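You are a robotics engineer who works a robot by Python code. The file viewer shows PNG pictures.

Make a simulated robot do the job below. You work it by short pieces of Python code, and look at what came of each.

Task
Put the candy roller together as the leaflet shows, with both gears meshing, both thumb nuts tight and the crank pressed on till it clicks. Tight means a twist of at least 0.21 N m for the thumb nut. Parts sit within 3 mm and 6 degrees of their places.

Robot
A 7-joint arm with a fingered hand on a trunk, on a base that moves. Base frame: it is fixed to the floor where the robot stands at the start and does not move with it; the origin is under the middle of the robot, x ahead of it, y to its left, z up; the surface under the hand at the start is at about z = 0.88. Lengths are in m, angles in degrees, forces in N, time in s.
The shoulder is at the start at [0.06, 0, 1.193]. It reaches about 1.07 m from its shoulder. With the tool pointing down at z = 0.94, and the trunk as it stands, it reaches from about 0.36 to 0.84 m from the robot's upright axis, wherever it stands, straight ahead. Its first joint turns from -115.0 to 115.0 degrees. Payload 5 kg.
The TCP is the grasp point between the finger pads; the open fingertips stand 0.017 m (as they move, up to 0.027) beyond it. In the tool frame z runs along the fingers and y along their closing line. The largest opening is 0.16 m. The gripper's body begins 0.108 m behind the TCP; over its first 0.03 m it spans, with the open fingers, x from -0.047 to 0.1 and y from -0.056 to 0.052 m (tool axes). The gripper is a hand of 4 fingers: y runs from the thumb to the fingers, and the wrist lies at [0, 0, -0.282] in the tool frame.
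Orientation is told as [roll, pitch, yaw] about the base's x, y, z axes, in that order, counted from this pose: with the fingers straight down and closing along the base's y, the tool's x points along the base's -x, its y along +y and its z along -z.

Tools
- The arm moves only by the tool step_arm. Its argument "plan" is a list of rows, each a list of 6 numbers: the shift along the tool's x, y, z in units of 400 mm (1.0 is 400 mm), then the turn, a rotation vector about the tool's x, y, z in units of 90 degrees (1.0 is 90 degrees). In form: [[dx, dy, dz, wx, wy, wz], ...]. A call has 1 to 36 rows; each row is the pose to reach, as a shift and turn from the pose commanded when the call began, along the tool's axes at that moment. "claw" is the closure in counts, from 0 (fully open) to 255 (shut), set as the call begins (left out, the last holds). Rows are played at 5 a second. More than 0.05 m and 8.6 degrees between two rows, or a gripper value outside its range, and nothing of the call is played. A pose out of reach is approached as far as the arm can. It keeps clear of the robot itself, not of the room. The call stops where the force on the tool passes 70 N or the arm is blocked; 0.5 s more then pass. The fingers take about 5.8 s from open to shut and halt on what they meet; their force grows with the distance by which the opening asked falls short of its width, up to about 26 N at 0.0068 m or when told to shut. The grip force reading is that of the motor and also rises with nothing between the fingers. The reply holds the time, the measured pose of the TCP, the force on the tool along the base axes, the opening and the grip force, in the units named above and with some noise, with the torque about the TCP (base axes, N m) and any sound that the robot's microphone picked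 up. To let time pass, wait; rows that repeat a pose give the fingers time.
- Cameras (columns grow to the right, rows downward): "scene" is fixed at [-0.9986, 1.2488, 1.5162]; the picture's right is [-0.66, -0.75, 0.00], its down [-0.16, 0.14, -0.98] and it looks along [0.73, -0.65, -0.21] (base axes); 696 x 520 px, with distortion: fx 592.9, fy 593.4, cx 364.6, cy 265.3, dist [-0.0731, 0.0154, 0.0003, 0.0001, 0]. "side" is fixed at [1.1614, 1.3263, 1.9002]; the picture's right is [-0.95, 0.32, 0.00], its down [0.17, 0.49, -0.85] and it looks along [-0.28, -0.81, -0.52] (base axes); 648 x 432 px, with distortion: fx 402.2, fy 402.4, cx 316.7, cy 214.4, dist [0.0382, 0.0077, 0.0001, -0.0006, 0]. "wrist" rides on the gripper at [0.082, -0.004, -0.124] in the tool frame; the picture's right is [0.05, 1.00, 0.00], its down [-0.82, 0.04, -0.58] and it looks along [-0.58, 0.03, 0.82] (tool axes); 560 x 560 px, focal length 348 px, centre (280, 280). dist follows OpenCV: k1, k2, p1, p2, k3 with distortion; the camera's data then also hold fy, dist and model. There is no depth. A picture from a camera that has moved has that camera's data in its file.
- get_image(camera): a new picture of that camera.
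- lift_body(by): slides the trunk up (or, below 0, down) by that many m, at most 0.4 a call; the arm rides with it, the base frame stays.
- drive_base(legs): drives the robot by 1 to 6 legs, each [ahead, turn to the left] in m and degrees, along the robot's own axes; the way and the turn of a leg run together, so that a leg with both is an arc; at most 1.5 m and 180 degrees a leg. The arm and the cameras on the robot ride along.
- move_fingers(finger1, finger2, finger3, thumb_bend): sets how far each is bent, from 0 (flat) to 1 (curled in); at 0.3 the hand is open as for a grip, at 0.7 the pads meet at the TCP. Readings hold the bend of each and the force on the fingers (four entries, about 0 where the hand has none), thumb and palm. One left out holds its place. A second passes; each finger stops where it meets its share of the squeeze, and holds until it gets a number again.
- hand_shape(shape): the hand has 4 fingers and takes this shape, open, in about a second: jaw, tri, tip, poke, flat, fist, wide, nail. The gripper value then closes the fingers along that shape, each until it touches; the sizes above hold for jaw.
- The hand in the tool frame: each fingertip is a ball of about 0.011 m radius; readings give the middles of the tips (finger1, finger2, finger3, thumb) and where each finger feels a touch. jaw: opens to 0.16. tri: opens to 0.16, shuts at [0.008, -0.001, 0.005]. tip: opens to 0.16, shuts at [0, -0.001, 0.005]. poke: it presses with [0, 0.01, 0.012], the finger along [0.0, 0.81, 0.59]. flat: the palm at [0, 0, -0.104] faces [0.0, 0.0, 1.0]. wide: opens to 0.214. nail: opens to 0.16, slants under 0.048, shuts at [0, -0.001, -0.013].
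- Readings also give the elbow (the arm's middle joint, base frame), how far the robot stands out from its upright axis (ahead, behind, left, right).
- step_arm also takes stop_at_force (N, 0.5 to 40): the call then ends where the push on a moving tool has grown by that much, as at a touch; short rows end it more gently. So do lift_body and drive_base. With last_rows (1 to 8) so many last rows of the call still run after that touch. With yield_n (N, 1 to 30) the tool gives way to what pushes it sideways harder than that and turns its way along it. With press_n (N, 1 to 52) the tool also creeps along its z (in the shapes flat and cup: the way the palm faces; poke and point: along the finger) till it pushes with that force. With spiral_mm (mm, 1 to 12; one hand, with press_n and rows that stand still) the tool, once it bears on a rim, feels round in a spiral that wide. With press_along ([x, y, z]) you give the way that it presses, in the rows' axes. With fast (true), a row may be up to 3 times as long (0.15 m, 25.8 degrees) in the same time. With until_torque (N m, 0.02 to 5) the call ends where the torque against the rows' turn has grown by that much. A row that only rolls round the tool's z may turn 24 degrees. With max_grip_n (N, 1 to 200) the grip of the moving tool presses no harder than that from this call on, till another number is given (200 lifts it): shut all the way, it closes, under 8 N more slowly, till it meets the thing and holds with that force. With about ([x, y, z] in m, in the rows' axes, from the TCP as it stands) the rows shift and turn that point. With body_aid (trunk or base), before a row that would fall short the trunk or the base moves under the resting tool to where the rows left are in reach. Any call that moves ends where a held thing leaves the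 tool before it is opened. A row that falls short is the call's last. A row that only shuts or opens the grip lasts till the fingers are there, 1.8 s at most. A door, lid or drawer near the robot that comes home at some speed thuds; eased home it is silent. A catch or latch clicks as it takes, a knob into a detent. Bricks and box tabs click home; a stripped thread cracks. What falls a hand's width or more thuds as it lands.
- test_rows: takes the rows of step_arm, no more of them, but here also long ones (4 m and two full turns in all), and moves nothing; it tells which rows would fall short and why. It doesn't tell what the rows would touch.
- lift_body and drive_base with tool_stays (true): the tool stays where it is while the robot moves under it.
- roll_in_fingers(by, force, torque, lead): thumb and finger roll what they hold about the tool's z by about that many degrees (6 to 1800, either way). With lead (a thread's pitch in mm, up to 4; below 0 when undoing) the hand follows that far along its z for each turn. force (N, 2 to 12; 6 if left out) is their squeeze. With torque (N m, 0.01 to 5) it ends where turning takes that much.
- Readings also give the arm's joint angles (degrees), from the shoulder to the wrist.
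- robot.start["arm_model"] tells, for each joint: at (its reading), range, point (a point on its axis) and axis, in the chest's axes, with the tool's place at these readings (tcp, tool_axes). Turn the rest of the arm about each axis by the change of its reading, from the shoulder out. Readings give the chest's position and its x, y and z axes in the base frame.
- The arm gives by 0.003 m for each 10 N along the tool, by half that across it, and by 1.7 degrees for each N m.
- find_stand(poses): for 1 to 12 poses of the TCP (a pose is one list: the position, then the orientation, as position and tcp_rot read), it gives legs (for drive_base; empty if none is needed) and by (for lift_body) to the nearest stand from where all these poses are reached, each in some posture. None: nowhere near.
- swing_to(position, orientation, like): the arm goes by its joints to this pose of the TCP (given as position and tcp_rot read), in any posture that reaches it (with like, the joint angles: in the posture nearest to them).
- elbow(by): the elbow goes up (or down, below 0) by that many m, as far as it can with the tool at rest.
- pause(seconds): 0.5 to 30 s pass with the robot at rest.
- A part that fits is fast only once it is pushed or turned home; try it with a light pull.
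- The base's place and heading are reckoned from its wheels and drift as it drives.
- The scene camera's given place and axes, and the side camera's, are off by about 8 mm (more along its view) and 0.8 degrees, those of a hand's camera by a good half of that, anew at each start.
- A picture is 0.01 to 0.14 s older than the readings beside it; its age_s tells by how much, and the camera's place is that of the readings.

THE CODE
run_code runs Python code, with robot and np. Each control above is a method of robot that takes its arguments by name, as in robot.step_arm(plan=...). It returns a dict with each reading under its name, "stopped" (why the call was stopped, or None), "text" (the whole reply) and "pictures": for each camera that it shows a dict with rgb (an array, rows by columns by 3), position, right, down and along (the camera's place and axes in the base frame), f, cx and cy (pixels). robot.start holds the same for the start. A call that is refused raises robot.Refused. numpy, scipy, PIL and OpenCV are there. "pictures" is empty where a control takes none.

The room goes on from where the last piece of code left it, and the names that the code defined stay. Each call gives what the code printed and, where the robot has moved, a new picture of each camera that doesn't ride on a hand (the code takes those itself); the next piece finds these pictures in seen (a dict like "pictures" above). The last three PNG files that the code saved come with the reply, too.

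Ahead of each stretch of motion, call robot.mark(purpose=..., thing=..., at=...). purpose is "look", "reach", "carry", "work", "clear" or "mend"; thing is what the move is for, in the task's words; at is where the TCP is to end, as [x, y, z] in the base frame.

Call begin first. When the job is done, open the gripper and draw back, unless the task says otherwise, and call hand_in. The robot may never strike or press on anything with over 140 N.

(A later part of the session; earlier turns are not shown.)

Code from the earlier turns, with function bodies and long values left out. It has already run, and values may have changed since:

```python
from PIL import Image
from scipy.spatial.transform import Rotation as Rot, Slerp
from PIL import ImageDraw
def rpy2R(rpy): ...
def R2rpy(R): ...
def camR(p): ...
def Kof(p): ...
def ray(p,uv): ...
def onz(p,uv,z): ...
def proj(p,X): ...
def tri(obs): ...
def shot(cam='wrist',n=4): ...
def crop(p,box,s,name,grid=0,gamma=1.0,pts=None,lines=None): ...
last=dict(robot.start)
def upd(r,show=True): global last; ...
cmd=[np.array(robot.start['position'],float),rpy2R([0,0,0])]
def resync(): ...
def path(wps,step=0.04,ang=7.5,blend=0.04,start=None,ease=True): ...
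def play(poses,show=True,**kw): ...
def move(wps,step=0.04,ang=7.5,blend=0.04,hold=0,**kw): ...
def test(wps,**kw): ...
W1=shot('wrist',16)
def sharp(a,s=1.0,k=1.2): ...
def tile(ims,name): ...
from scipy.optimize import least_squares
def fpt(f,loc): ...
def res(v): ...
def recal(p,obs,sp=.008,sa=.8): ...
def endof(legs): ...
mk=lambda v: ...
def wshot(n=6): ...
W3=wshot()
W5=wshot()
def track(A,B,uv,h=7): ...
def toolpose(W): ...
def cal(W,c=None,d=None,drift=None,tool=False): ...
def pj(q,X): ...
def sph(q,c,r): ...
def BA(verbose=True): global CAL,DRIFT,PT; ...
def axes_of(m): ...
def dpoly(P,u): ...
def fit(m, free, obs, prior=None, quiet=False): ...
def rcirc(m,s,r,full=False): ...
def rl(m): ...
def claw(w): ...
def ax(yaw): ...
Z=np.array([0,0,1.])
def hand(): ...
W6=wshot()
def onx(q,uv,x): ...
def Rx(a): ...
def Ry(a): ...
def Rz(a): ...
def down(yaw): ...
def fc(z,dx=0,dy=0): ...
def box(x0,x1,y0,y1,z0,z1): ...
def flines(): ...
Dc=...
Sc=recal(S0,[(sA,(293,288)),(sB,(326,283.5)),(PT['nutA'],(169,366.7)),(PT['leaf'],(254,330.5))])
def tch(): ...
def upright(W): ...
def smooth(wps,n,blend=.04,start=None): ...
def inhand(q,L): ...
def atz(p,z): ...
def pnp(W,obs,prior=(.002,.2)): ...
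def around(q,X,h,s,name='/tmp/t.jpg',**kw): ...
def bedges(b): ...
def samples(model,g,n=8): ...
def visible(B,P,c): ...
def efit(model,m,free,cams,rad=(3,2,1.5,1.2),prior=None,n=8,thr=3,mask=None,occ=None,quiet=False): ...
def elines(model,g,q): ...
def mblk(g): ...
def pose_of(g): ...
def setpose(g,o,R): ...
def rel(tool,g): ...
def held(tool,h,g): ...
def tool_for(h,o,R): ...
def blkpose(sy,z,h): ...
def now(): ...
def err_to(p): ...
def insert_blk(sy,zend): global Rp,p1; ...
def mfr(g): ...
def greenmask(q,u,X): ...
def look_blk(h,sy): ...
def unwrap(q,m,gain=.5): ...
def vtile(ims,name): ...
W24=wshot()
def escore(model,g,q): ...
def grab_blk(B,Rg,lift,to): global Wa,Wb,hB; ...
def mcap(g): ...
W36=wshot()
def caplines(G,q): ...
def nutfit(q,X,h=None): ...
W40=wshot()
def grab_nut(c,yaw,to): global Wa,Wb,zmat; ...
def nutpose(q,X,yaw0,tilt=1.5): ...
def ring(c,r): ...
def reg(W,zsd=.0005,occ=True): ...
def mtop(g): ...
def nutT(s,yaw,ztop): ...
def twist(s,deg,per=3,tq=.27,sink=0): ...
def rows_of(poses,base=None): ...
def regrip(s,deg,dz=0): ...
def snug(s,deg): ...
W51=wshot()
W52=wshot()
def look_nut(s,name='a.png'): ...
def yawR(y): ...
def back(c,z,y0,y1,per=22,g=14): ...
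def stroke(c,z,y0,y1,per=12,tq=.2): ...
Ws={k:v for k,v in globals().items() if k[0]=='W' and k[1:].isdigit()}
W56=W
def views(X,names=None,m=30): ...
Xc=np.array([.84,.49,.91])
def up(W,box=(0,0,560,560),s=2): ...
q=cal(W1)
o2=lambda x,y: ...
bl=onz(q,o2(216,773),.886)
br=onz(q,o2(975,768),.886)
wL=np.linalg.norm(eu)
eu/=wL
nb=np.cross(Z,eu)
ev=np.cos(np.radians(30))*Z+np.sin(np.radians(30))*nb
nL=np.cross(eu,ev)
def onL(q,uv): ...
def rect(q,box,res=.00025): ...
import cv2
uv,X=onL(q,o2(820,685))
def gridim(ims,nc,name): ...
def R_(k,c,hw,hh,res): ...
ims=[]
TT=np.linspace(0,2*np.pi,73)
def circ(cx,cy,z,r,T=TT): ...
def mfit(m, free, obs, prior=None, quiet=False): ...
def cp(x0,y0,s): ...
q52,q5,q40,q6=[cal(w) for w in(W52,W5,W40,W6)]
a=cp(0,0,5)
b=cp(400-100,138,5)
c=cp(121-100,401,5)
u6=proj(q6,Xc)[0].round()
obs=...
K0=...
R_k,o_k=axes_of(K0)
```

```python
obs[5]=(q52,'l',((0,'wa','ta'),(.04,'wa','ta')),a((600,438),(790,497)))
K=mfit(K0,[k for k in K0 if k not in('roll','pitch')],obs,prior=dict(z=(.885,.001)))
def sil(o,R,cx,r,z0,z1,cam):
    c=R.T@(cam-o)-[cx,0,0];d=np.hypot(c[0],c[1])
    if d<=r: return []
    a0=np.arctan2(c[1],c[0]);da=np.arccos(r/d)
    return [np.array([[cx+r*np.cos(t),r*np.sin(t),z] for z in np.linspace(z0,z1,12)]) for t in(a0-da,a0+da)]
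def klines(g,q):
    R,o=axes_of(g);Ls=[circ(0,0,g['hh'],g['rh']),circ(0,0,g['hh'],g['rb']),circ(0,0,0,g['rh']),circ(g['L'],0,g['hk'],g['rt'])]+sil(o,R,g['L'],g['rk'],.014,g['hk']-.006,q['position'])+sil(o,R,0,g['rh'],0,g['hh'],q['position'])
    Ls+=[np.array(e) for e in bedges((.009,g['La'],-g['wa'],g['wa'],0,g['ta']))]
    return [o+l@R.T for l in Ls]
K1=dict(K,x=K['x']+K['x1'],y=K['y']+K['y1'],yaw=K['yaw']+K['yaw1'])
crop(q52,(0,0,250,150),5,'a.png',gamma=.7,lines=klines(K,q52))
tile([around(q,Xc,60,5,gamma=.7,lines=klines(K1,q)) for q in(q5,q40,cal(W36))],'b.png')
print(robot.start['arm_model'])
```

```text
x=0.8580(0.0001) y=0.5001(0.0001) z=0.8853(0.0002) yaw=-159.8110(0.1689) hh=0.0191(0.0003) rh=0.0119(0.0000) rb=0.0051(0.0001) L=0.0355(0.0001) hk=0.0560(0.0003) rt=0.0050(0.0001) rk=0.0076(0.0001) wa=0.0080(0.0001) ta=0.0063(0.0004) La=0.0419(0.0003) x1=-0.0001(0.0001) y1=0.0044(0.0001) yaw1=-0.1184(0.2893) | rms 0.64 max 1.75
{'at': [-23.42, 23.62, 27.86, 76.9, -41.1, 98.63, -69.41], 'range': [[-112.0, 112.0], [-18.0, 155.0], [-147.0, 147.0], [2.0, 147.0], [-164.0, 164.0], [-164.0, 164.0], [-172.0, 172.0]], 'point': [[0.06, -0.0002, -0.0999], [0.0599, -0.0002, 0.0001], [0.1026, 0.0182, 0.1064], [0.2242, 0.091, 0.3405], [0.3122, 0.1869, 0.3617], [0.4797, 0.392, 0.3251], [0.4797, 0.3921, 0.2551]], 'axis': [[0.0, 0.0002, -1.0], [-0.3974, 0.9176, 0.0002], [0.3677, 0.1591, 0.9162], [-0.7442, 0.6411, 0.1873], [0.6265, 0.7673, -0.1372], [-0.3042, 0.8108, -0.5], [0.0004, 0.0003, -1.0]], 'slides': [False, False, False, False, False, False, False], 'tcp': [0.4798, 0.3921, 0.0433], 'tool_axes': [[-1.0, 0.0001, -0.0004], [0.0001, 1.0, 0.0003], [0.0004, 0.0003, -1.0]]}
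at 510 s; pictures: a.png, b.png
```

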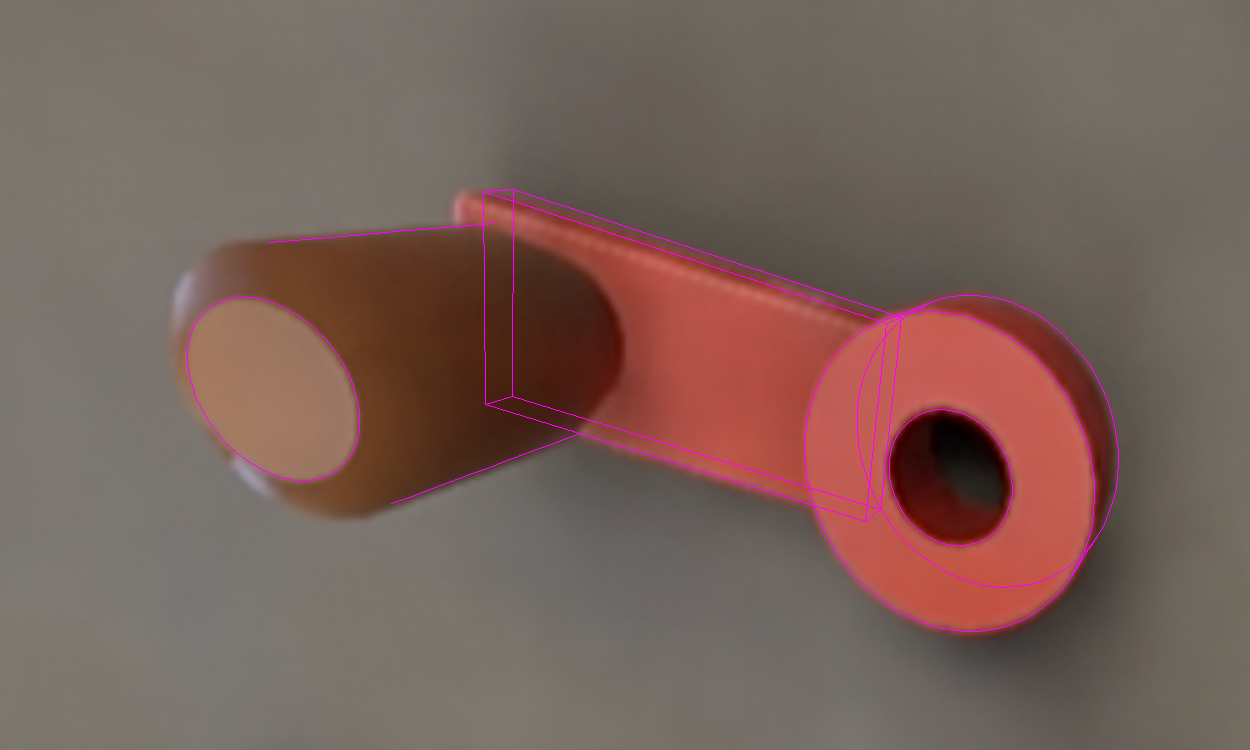

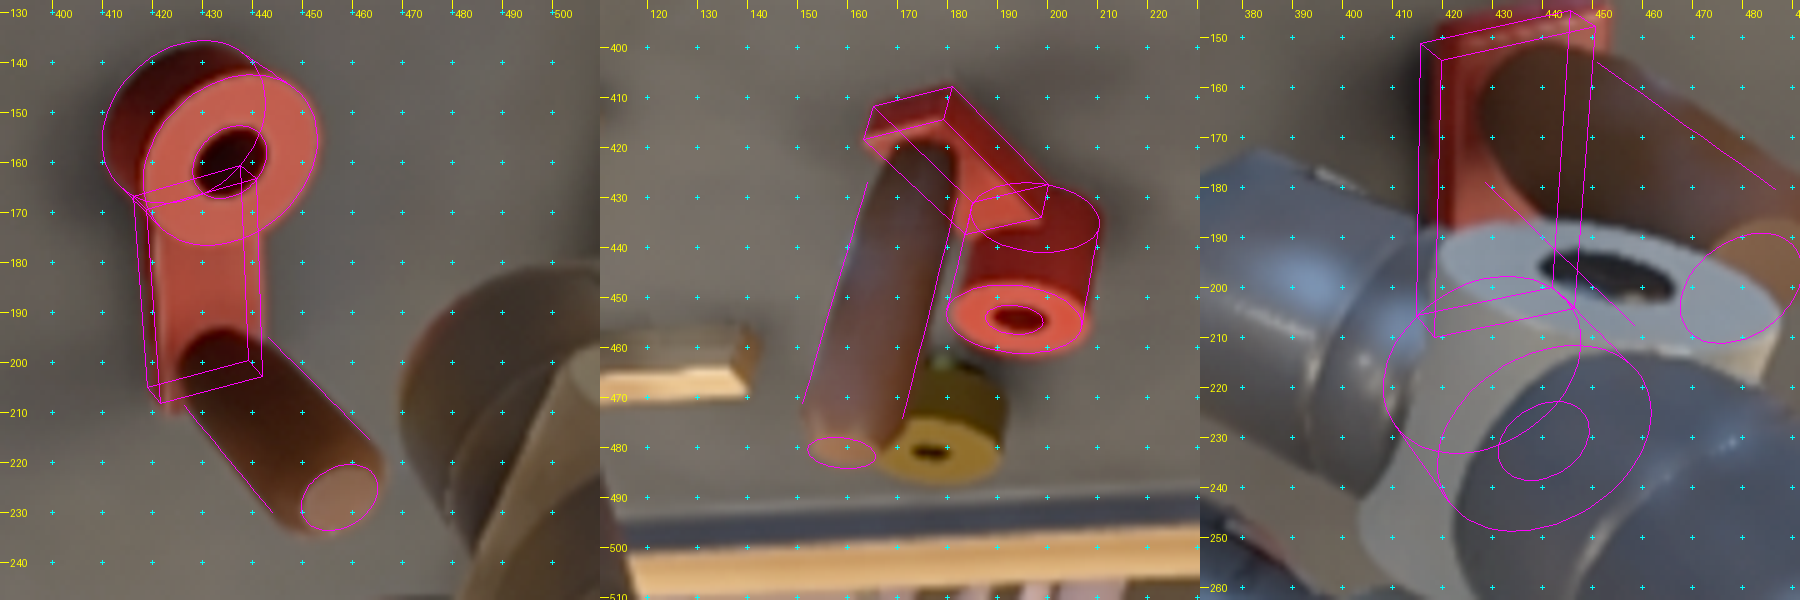

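```python
K.update(La=.0435,hh=.0197,ta=.0068,z=.885,rh=.012,rk=.0075)
AM=robot.start['arm_model'];AP=np.array(AM['point']);AA=np.array(AM['axis']);AA/=np.linalg.norm(AA,axis=1)[:,None];Aat=np.array(AM['at']);Arg=np.array(AM['range'])
def fk(qj,chest=None):
    cp_,cR=chest or (np.array(last['chest position']),np.array(last['chest axes']).T)
    R=np.eye(3);t=np.zeros(3);pts=[]
    for i in range(7):
        pts.append(cp_+cR@(R@AP[i]+t));Ri=Rot.from_rotvec(AA[i]*np.radians(qj[i]-Aat[i])).as_matrix();t=R@(AP[i]-Ri@AP[i])+t;R=R@Ri
    return cp_+cR@(R@np.array(AM['tcp'])+t),cR@R@np.array(AM['tool_axes']).T,np.array(pts)
p,R,pts=fk(last['joint angles']);print(p,R2rpy(R),pts[[1,3,5]])
for j4 in(2,10,15,20,30,40,50,60):
    qj=np.array(last['joint angles']);qj[3]=j4;pts=fk(qj)[2];print(j4,np.linalg.norm(pts[5]-pts[1]))
q=cal(W56);print('counter front',[onz(q,u,.8845) for u in[(10,281),(150,290),(300,303),(460,312)]],'end',[onz(q,u,.8845) for u in[(465,300),(555,125)]])
print(robot.start['stands out'] if 'stands out' in robot.start else robot.start.keys())
D=shot('side',6);S=shot('scene',6)
print(type(Dc),Dc.keys() if hasattr(Dc,'keys') else '')
Dn=dict(Dc,rgb=D['rgb']);Sn=dict(Sc,rgb=S['rgb'])
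bx,by,bh=last['robot x, y, heading']
crop(Dn,(200,80,560,432),3,'a.png',lines=[ring(np.array([bx,by,z]),.27) for z in(.0,.25)],grid=40)
crop(Sn,(40,150,560,520),3,'b.png',lines=[ring(np.array([bx,by,z]),.27) for z in(.25,)],grid=40)
```

```text
[ 0.6864 -0.0584  1.0373] [   0.027     0.1929 -173.7608] [[ 0.2282  0.2211  1.1932]
 [ 0.4496  0.1934  1.5116]
 [ 0.6854 -0.0585  1.3191]]
2 0.7811839871317315
10 0.7838571328706417
15 0.7835886784772704
20 0.7818286627606478
30 0.773850210567371
40 0.7599825683123781
50 0.7403313668577173
60 0.7150462694794006
counter front [array([0.5296, 0.18  , 0.8845]), array([0.5405, 0.0445, 0.8845]), array([ 0.5482, -0.1071,  0.8845]), array([ 0.5634, -0.2751,  0.8845])] end [array([ 0.5794, -0.2727,  0.8845]), array([ 0.7465, -0.2606,  0.8845])]
[0.539, 0.302, 0.495, 0.345]
<class 'dict'> dict_keys(['position', 'right', 'down', 'along', 'f', 'cx', 'cy', 'fy', 'dist', 'model', 'age_s', 'rgb'])
at 510 s; pictures: a.png, b.png
```

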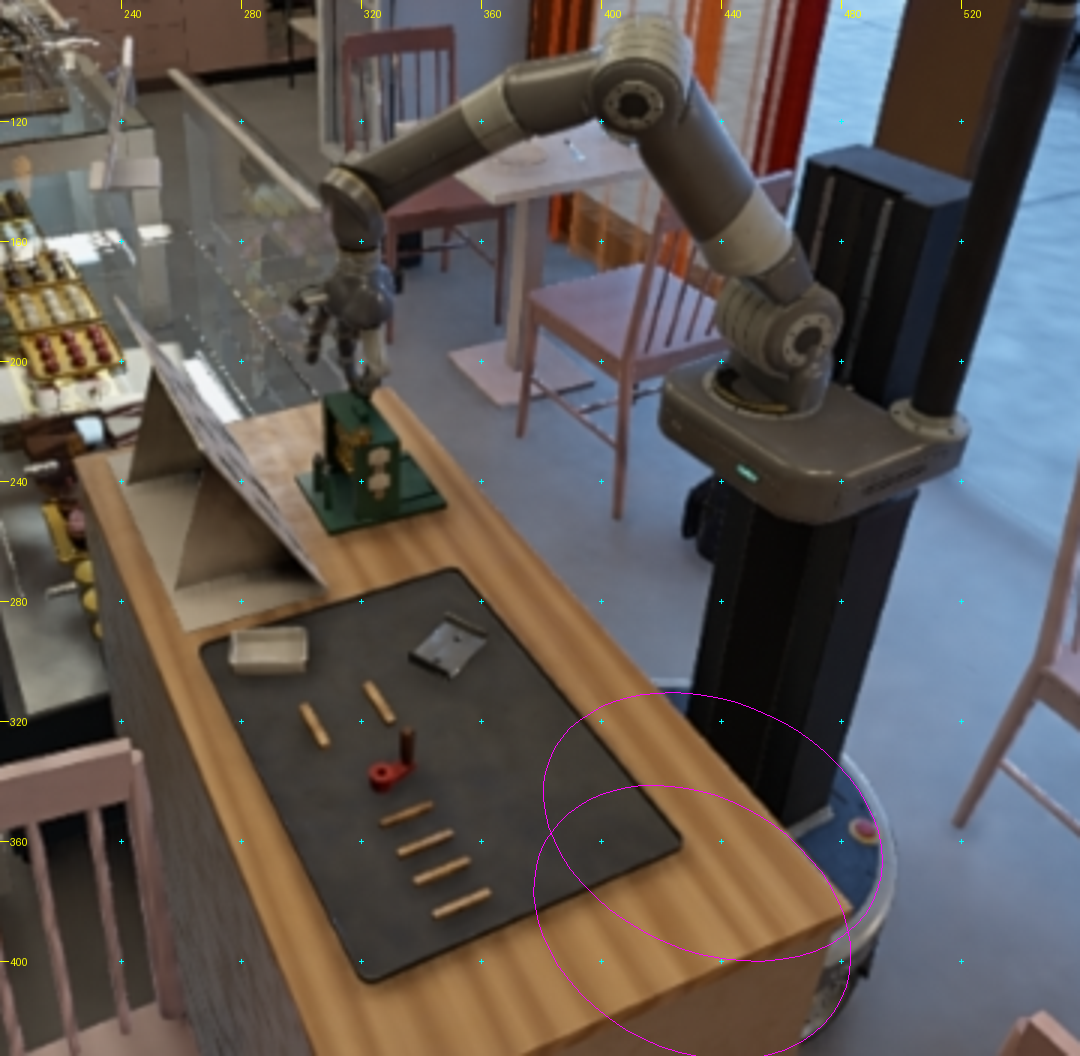

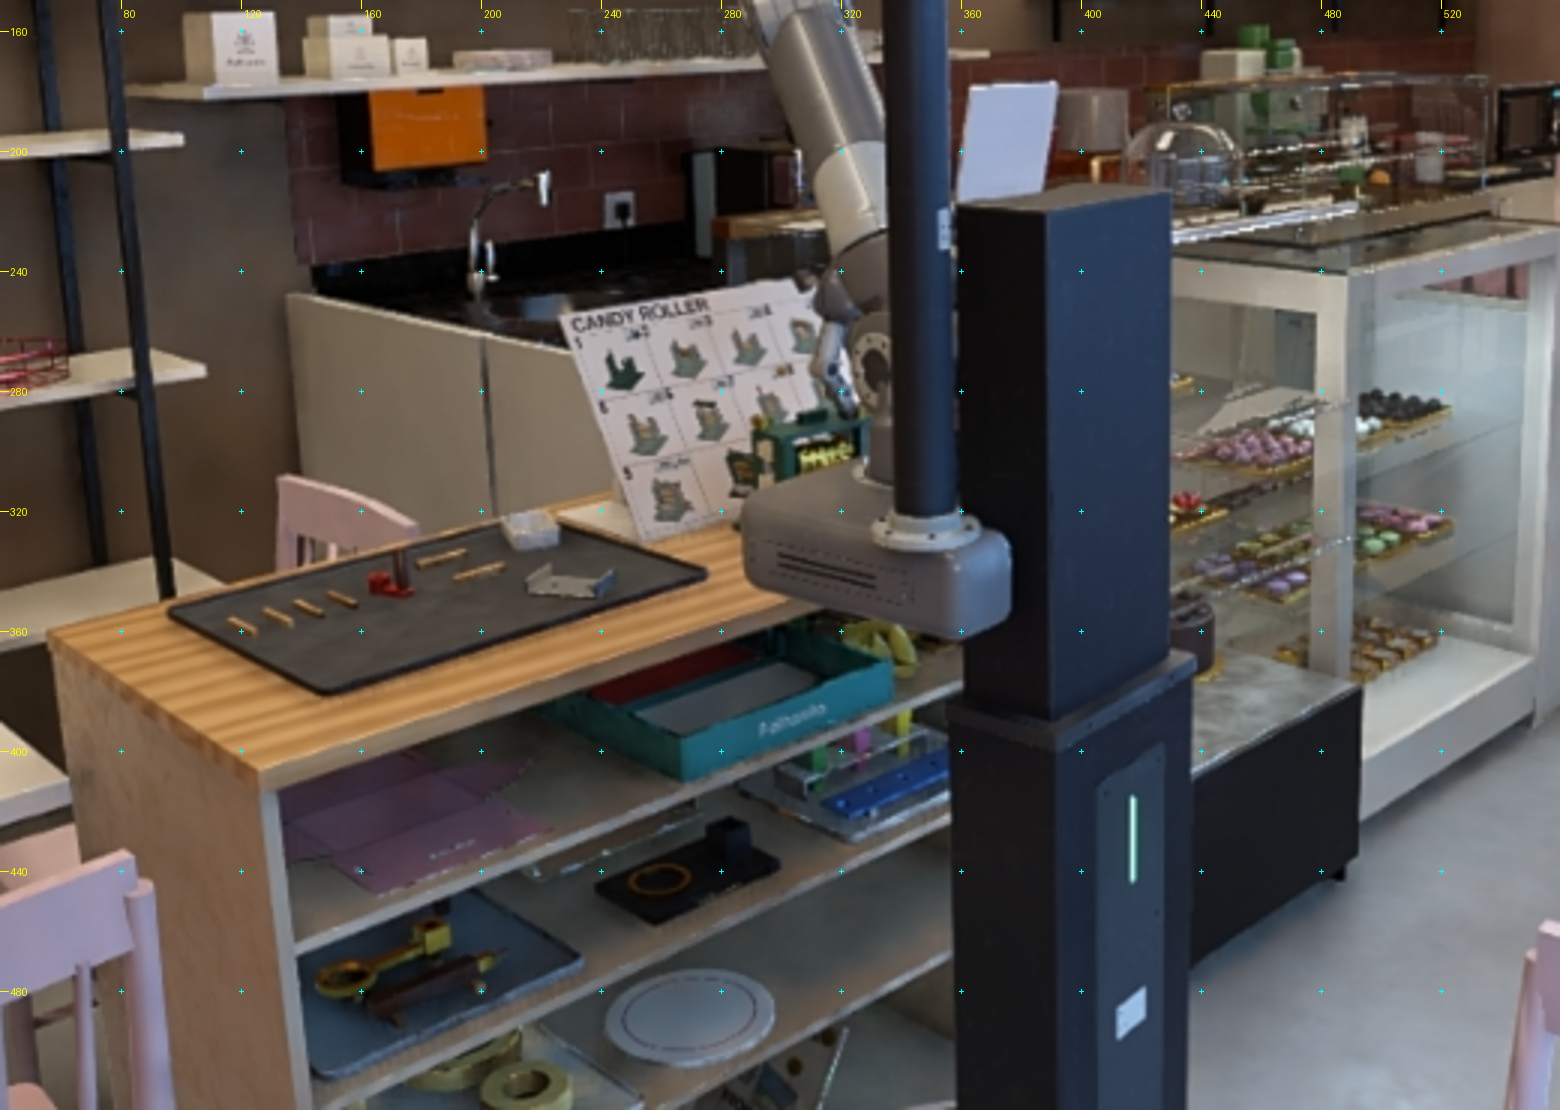

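```python
X,e=tri([(Dn,(256,103.5)),(Sn,(492,218.5))]);print(X,e)
print([onz(Dn,u,X[2]) for u in[(256,103.5),(305,147)]])
for v in views([.72,-.30,.95],m=0): print(v)
for v in views([.72,-.30,1.1],m=0): print('hi',v)
tile([crop(Dn,(200,80,360,240),5,'/tmp/t.png',grid=20),crop(Dc,(200,80,360,240),5,'/tmp/t.png',grid=20)],'a.png')
s0=dict(Sc,rgb=robot.start['pictures']['scene']['rgb']);d0=dict(Dc,rgb=robot.start['pictures']['side']['rgb'])
tile([crop(s0,(280,160,540,480),3,'/tmp/t.png',grid=20),crop(d0,(200,80,360,272),5,'/tmp/t.png',grid=20)],'b.png')
```

```text
[ 0.7266 -1.121   1.1828] [0.0015, 0.0015]
[array([ 0.7254, -1.1263,  1.1828]), array([ 0.6512, -0.3626,  1.1828])]
('W3', array([243., 441.]), 0.586, array([ 0.03, -0.87, -0.48]))
('W4', array([503., 515.]), 0.828, array([-0.12, -0.94, -0.31]))
('W8', array([230., 417.]), 0.509, array([ 0.12, -0.85, -0.52]))
('W24', array([259., 455.]), 0.429, array([ 0.06, -0.89, -0.46]))
('W25', array([259., 501.]), 0.411, array([ 0.06, -0.93, -0.37]))
('W26', array([258., 416.]), 0.455, array([ 0.06, -0.84, -0.54]))
('W30', array([467., 402.]), 0.506, array([-0.08, -0.86, -0.51]))
('W37', array([262., 430.]), 0.447, array([ 0.05, -0.87, -0.5 ]))
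('W38', array([261., 456.]), 0.433, array([ 0.05, -0.89, -0.45]))
('W39', array([265., 421.]), 0.496, array([ 0.06, -0.85, -0.52]))
('W47', array([162., 477.]), 0.484, array([ 0.04, -0.91, -0.4 ]))
('W49', array([469., 453.]), 0.47, array([-0.12, -0.91, -0.41]))
('W50', array([492., 447.]), 0.468, array([-0.13, -0.9 , -0.41]))
('W51', array([404., 436.]), 0.529, array([-0.1 , -0.87, -0.48]))
('W53', array([155., 382.]), 0.394, array([ 0.22, -0.78, -0.59]))
('W54', array([149., 397.]), 0.386, array([ 0.22, -0.8 , -0.56]))
hi ('W8', array([274., 540.]), 0.45, array([ 0.13, -0.96, -0.26]))
hi ('W30', array([542., 550.]), 0.449, array([-0.09, -0.97, -0.24]))
at 510 s; pictures: a.png, t.png, b.png
```

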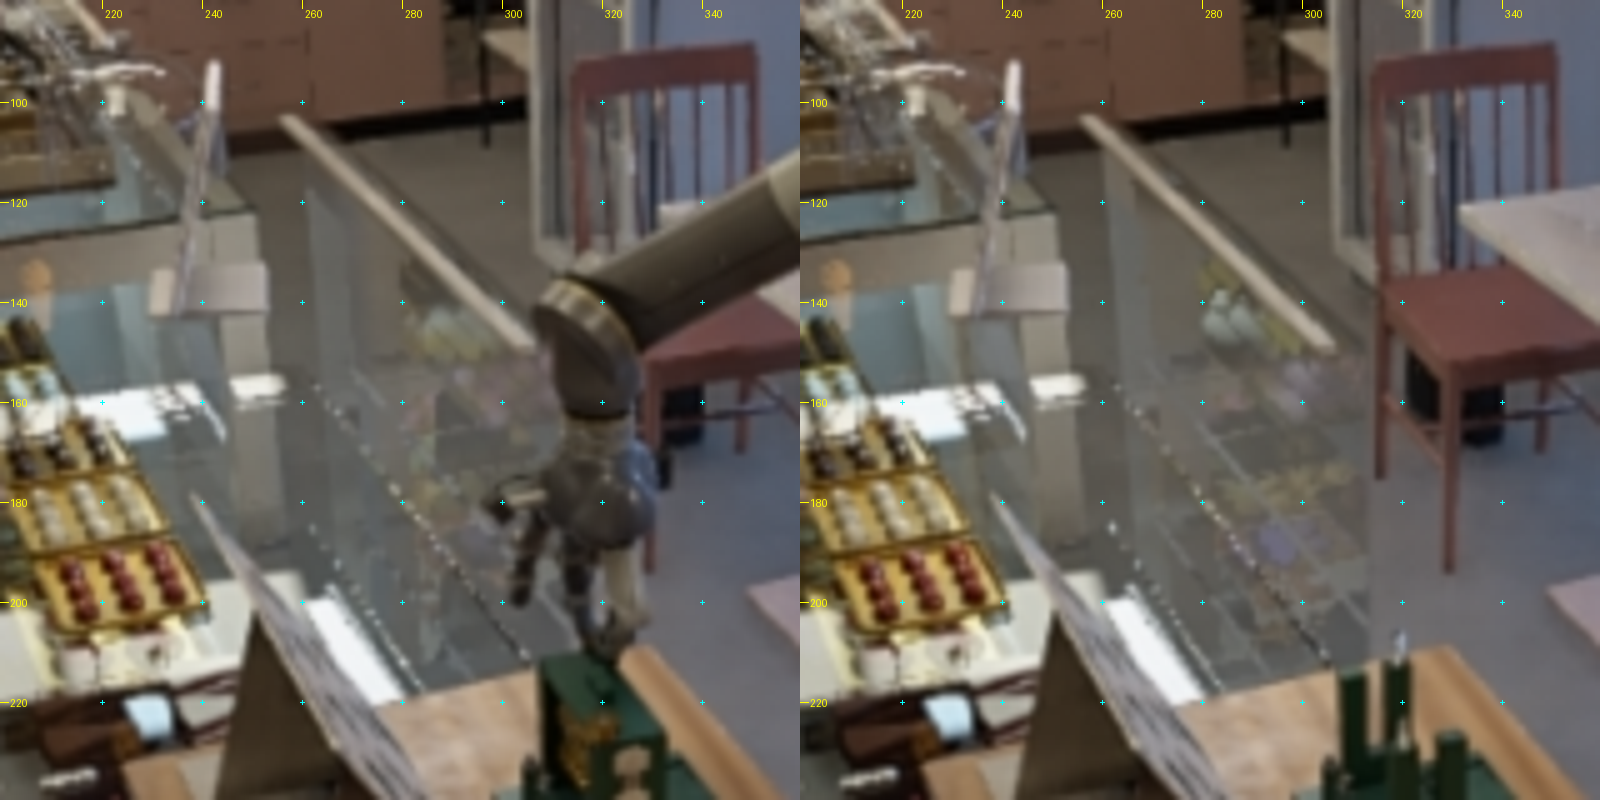

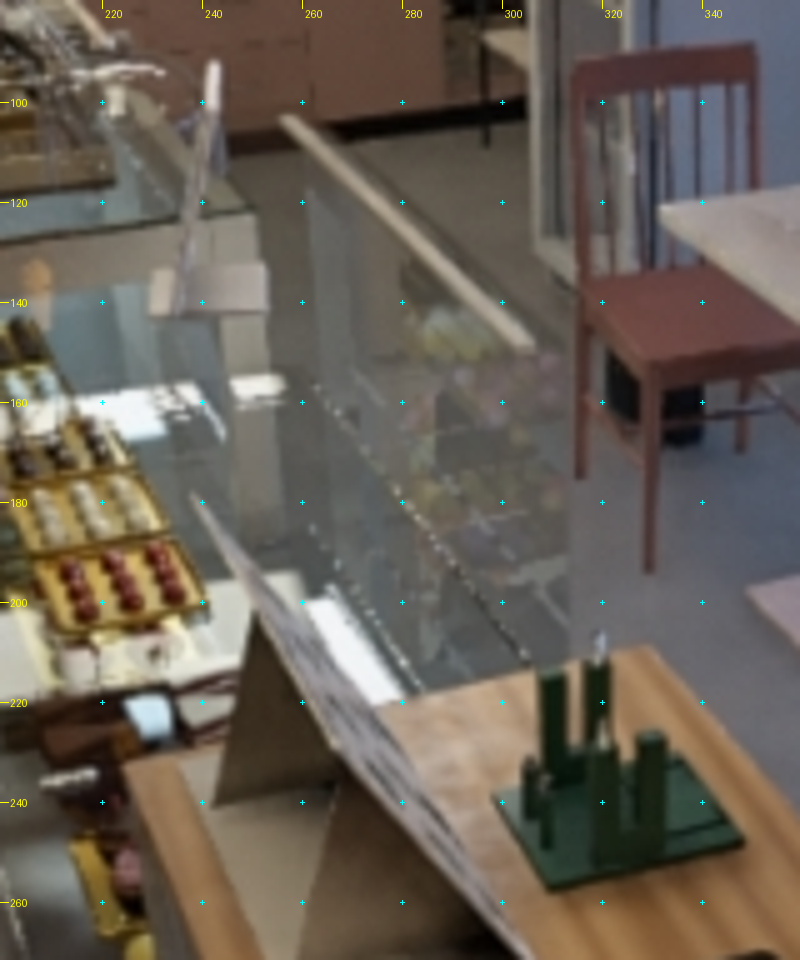

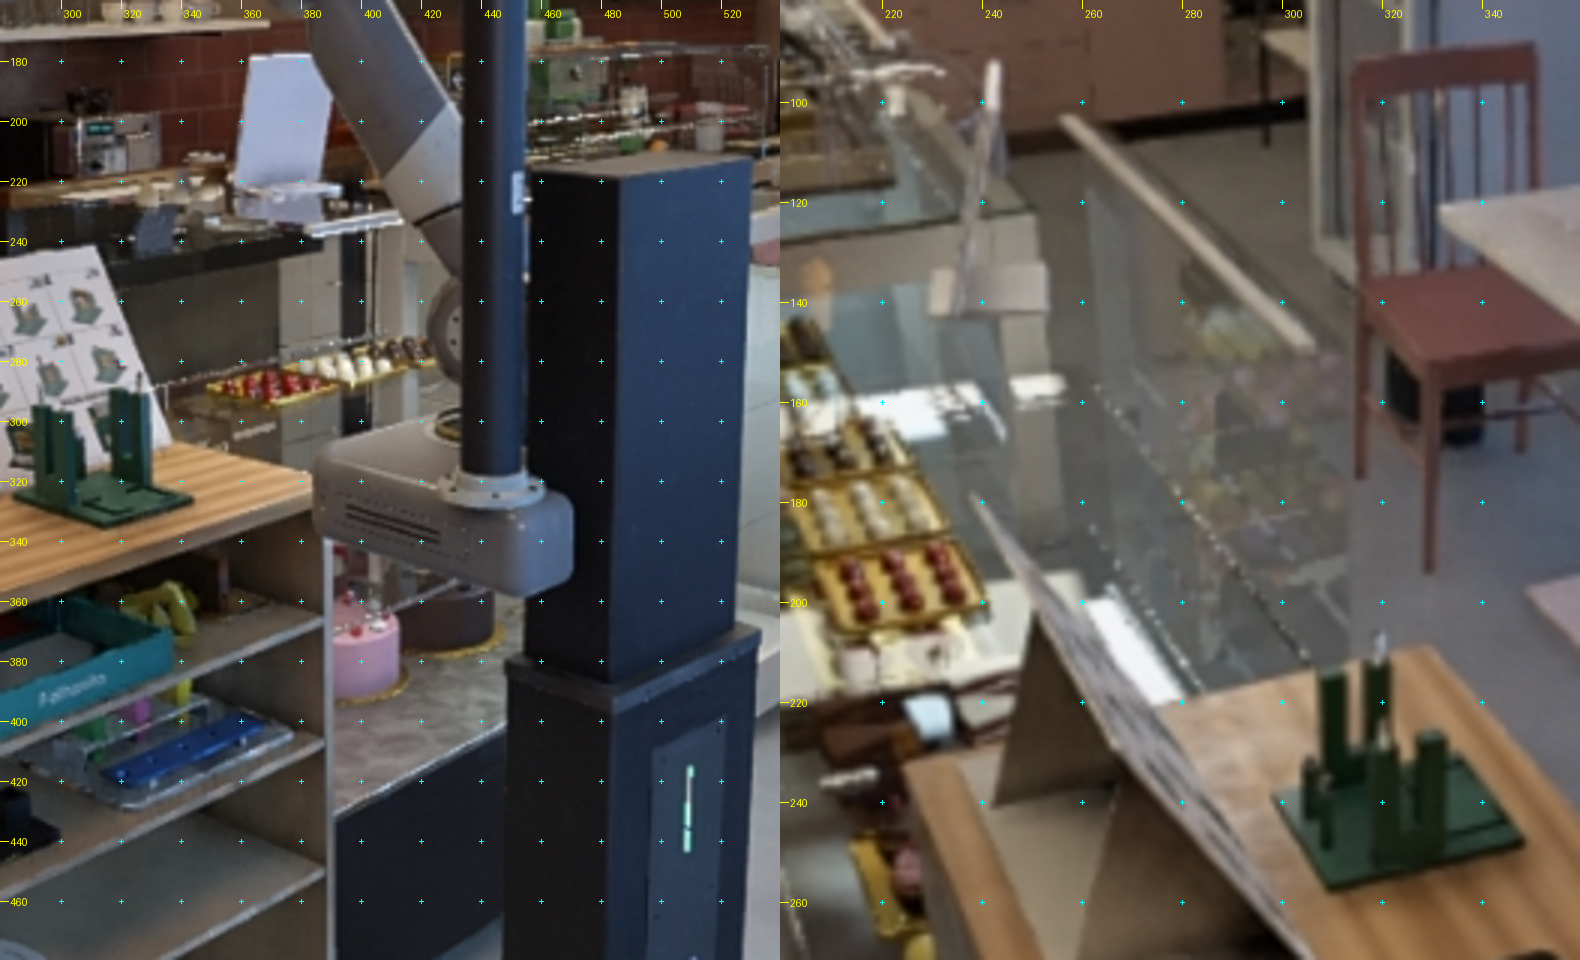

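```python
Xn,e=tri([(d0,(304,148.5)),(s0,(383.5,236))]);print('lamp near end',Xn,e)
ims=[crop(cal(Ws[k]),(0,0,560,560),1,'/tmp/t.jpg',grid=40) for k in('W3','W8','W24','W30','W47','W49','W51','W53','W56' if 'W56' in Ws else 'W54')]
gridim(ims,3,'a.png')
```

```text
lamp near end [ 0.6655 -0.3319  1.1885] [0.0007, 0.0007]
at 510 s; pictures: a.png
```

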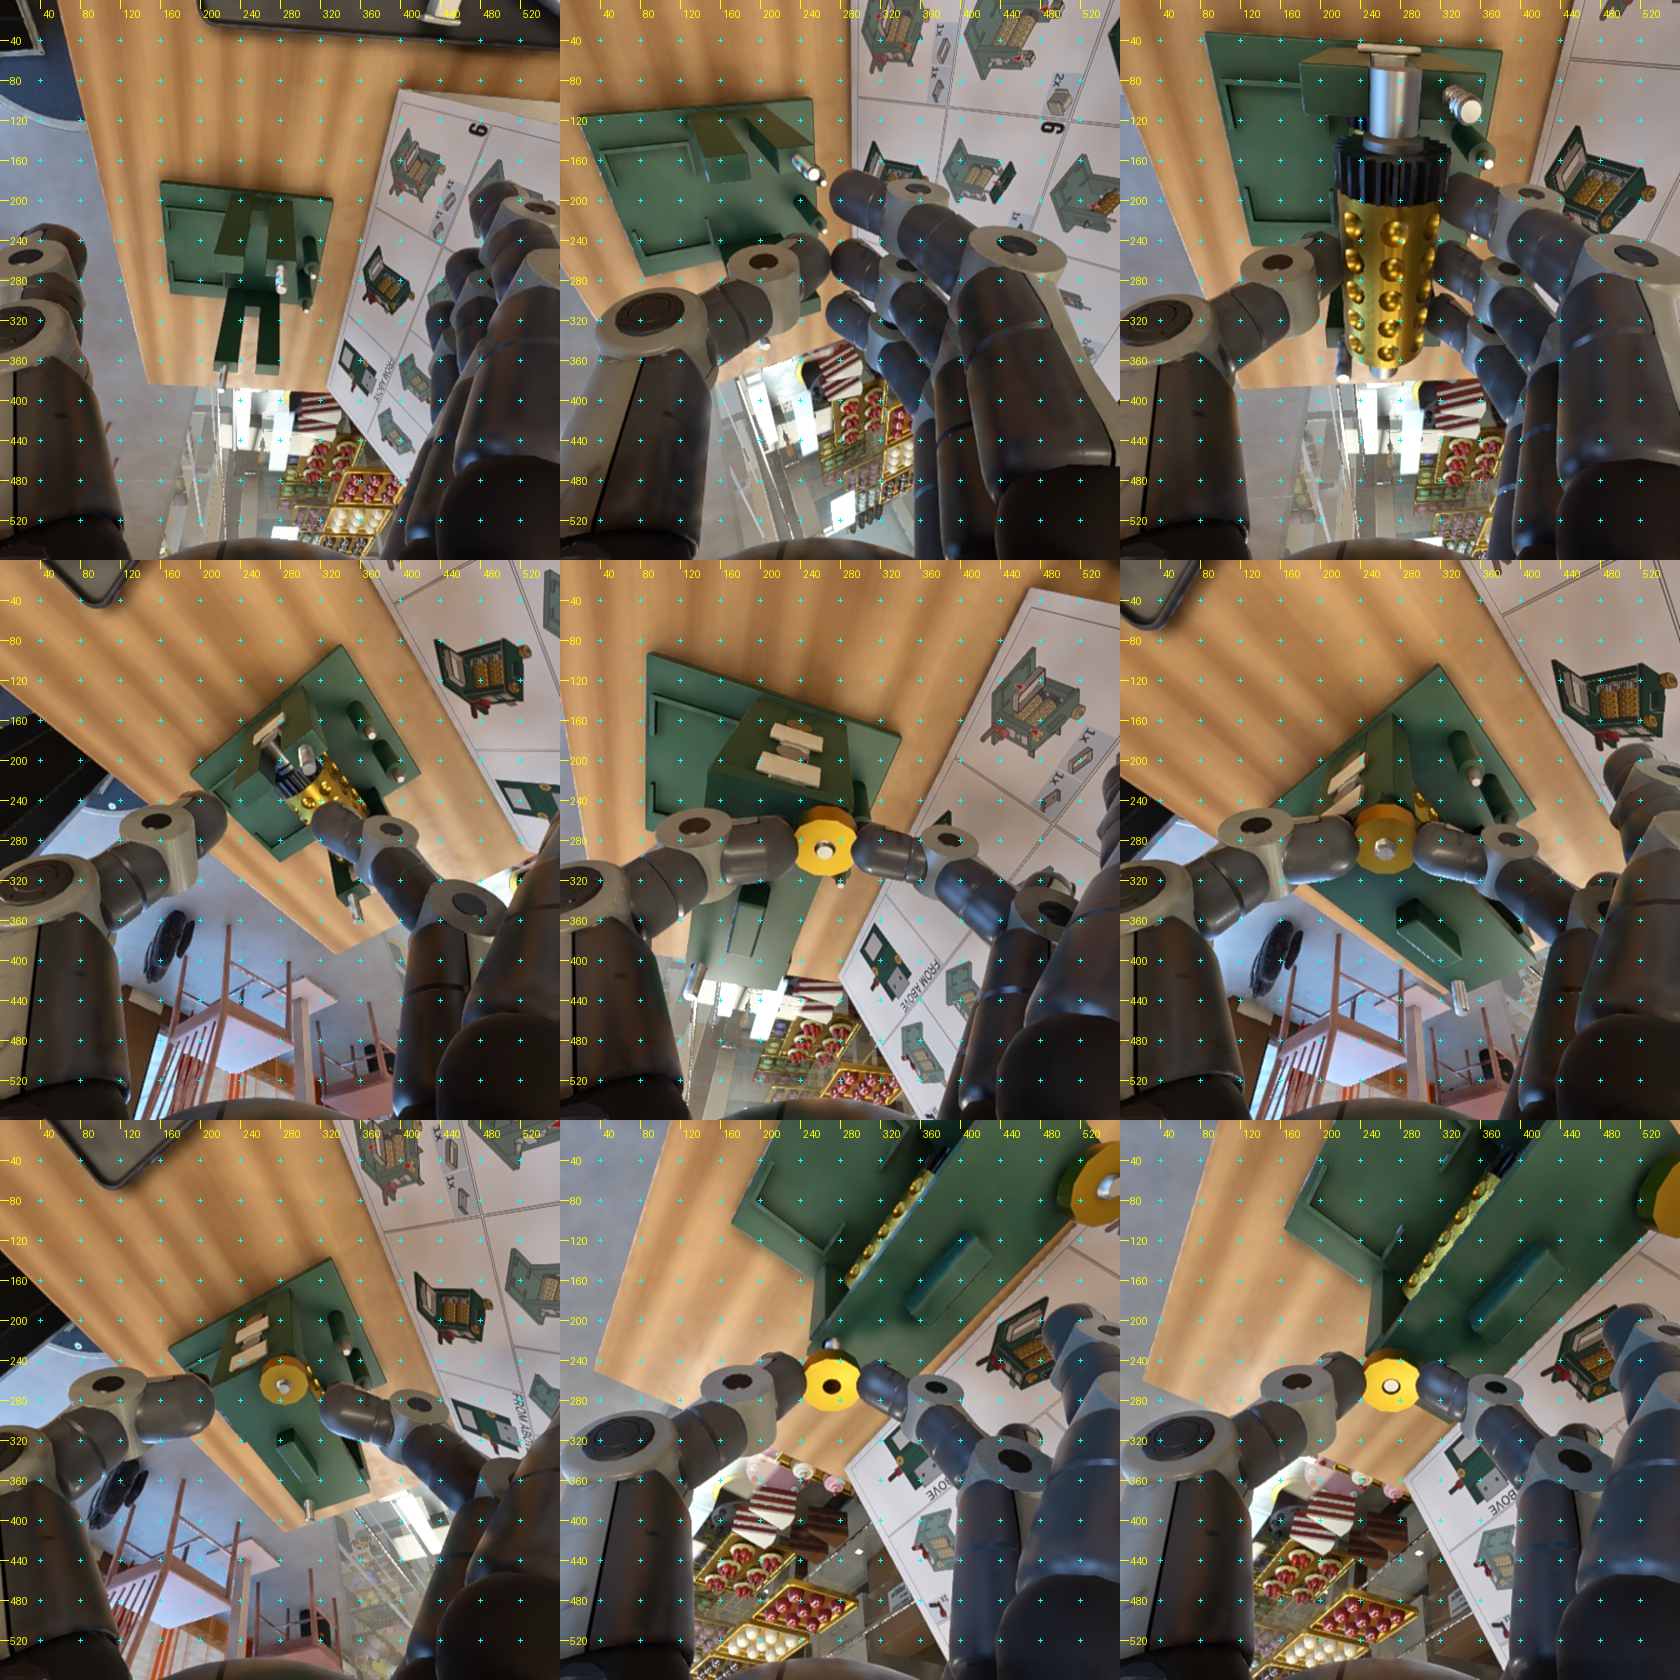

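```python
ob=[(cal(W51),(335,405)),(cal(W51),(358,555)),(cal(W3),(193,390)),(cal(W3),(160,555)),(cal(W24),(185,390)),(cal(W24),(160,555)),(d0,(313.5,155)),(d0,(313.5,205))]
A=[];bb=[]
for q,u in ob:
    o,v=ray(q,u);n=np.array([-v[1],v[0]]);n/=np.linalg.norm(n);A.append(n);bb.append(n@o[:2])
gc=np.linalg.lstsq(np.array(A),np.array(bb),rcond=None)[0];print(gc,np.array(A)@gc-bb)
ex=np.array([np.cos(np.radians(4.3)),np.sin(np.radians(4.3)),0]);ey=np.cross(Z,ex);g0=np.r_[gc,0]
GL=[np.array([g0+z*Z for z in np.linspace(.4,1.2,9)]),np.array([g0+1.2*Z+t*ex for t in np.linspace(0,.6,7)]),np.array([g0+1.2*Z-t*ey for t in np.linspace(0,.83,7)]),np.array([g0+.8845*Z+t*ex for t in np.linspace(0,.6,7)])]
tile([crop(s0,(260,160,540,480),3,'/tmp/t.jpg',lines=GL),crop(d0,(170,80,360,272),5,'/tmp/t.jpg',lines=GL)],'a.png')
tile([crop(cal(W51),(280,300,560,560),3,'/tmp/t.jpg',lines=[GL[0],GL[3]]),crop(cal(W56),(400,80,560,340),3,'/tmp/t.jpg',lines=[GL[0][:6],GL[3]])],'b.png')
```

```text
[ 0.6291 -0.3107] [-0.0002 -0.0015  0.0029 -0.0049  0.0032 -0.0001  0.0019 -0.0014]
at 510 s; pictures: a.png, b.png
```

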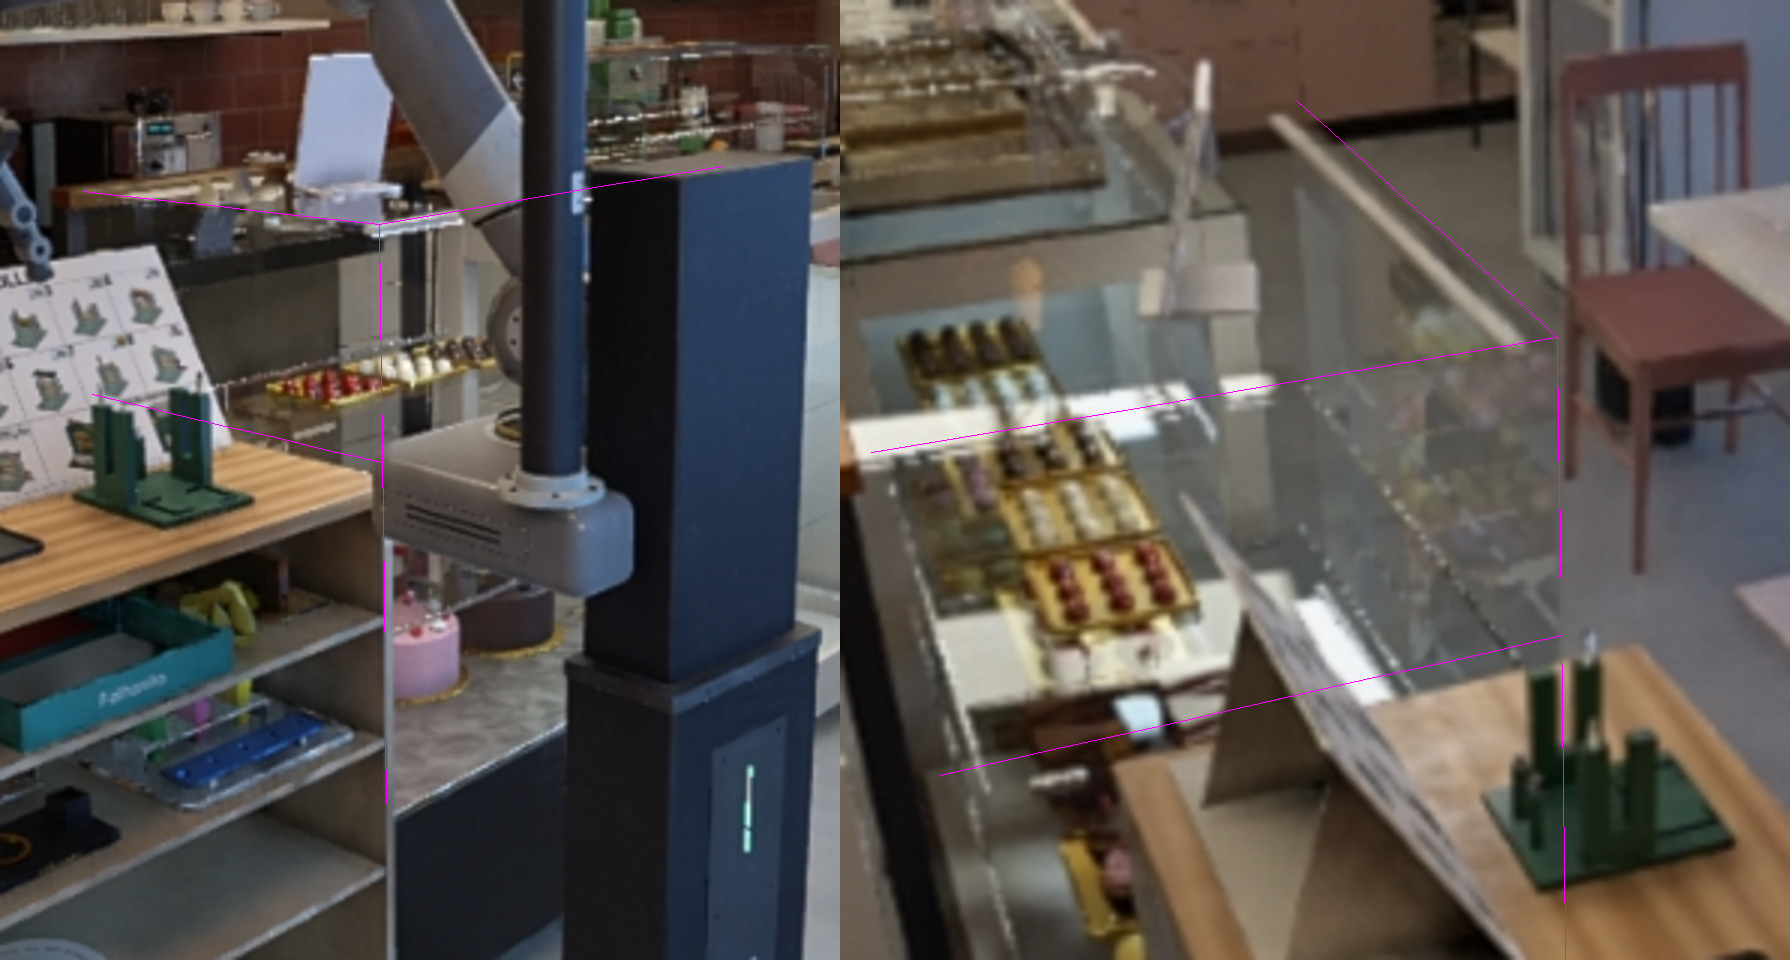

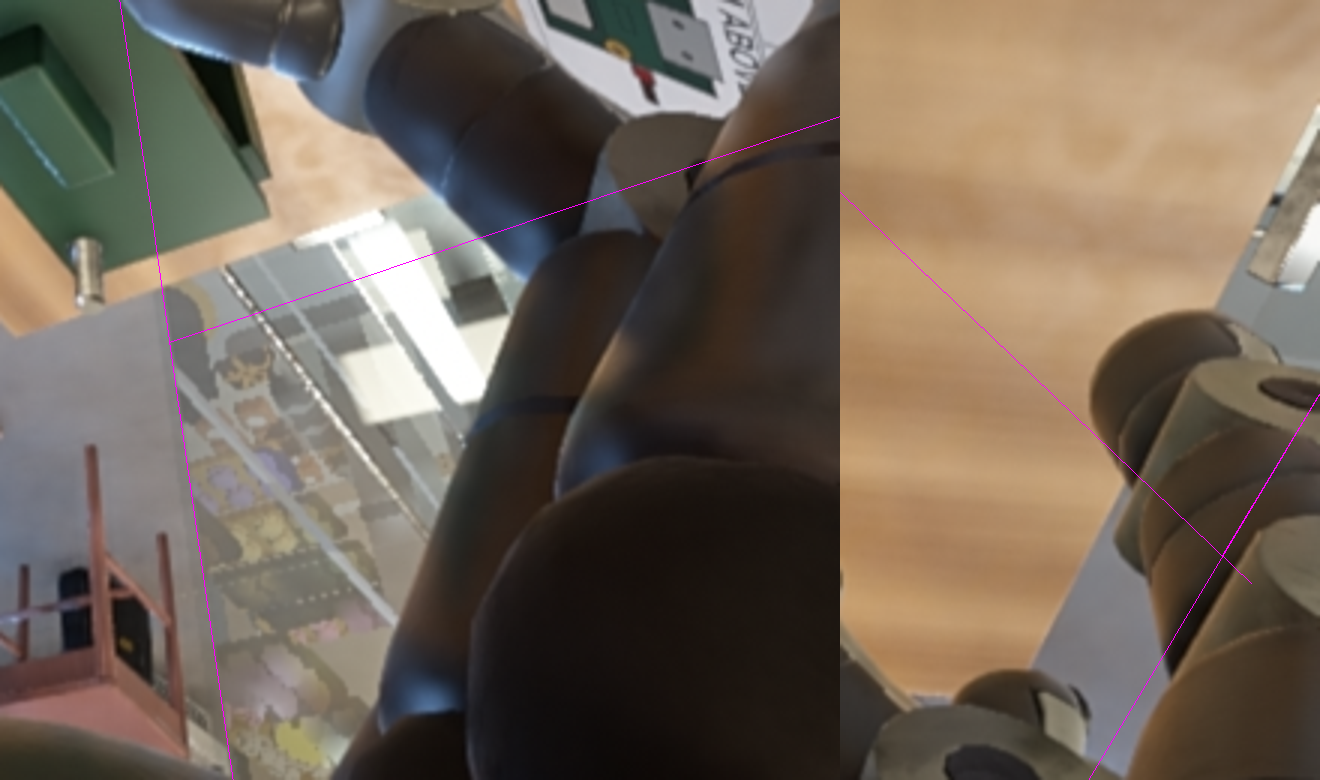

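```python
Rk=yawR(K['yaw'])
Rk=Rk@Rot.from_euler('x',-2.5,degrees=True).as_matrix();print(Rk@[0,1,0],R2rpy(Rk))
pin=np.array([0,-.001,.005])  # pinch centre in the tool frame
gK=np.array([K['x'],K['y'],.885+.0158])-Rk@pin;print(gK)
robot.mark(purpose='clear',thing='thumb nut',at=[.6876,-.058,1.08])
p0,R0c=cmd[0].copy(),cmd[1].copy()
r=play([(p0,R0c)]*2+[(p0+.004*Z,R0c),(p0+.014*Z,R0c),(p0+.03*Z,R0c)],claw=claw(.042))
robot.mark(purpose='reach',thing='crank',at=[float(x) for x in gK])
wps=[([.695,-.03,1.11],None),([.853,.48,1.05],Rk),(gK+.04*Z,Rk)]
r=play(smooth(wps,26,blend=.06));hand()
W57=wshot();q=cal(W57);crop(q,(120,80,420,380),3,'a.png',gamma=.8,grid=20,lines=klines(K,q))
```

```text
[ 0.3448 -0.9377  0.0436] [   2.5      0.    -159.811]
[0.8582 0.4994 0.9058]
t 512.2 pos [0.6864, -0.0582, 1.0673] rot [0.1, 0.3, -174.3] F [-0.2, 0.0, 0.5] T [0.05, 0.01, 0.01] w 0.0427 gf 0.0 stopped None
t 517.7 pos [0.8619, 0.4992, 0.9475] rot [2.5, -0.4, -160.3] F [0.6, -0.1, 0.3] T [0.01, 0.0, 0.01] w 0.0427 gf 0.1 stopped None

w 0.0427 bend [0.01, 0.6, 0.02, 0.59] ff [0.1, 0.0, 0.1, 0.0, 0.0, 0.0] tips [[0.0306, 0.125, -0.0145], [0.0, 0.0316, 0.0063], [-0.0299, 0.1249, -0.015], [-0.0008, -0.0327, 0.0037]] q [-28.4, 55.9, -25.4, 66.9, 0.6, 73.2, 63.1]
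at 518 s; pictures: scene, side, a.png
```

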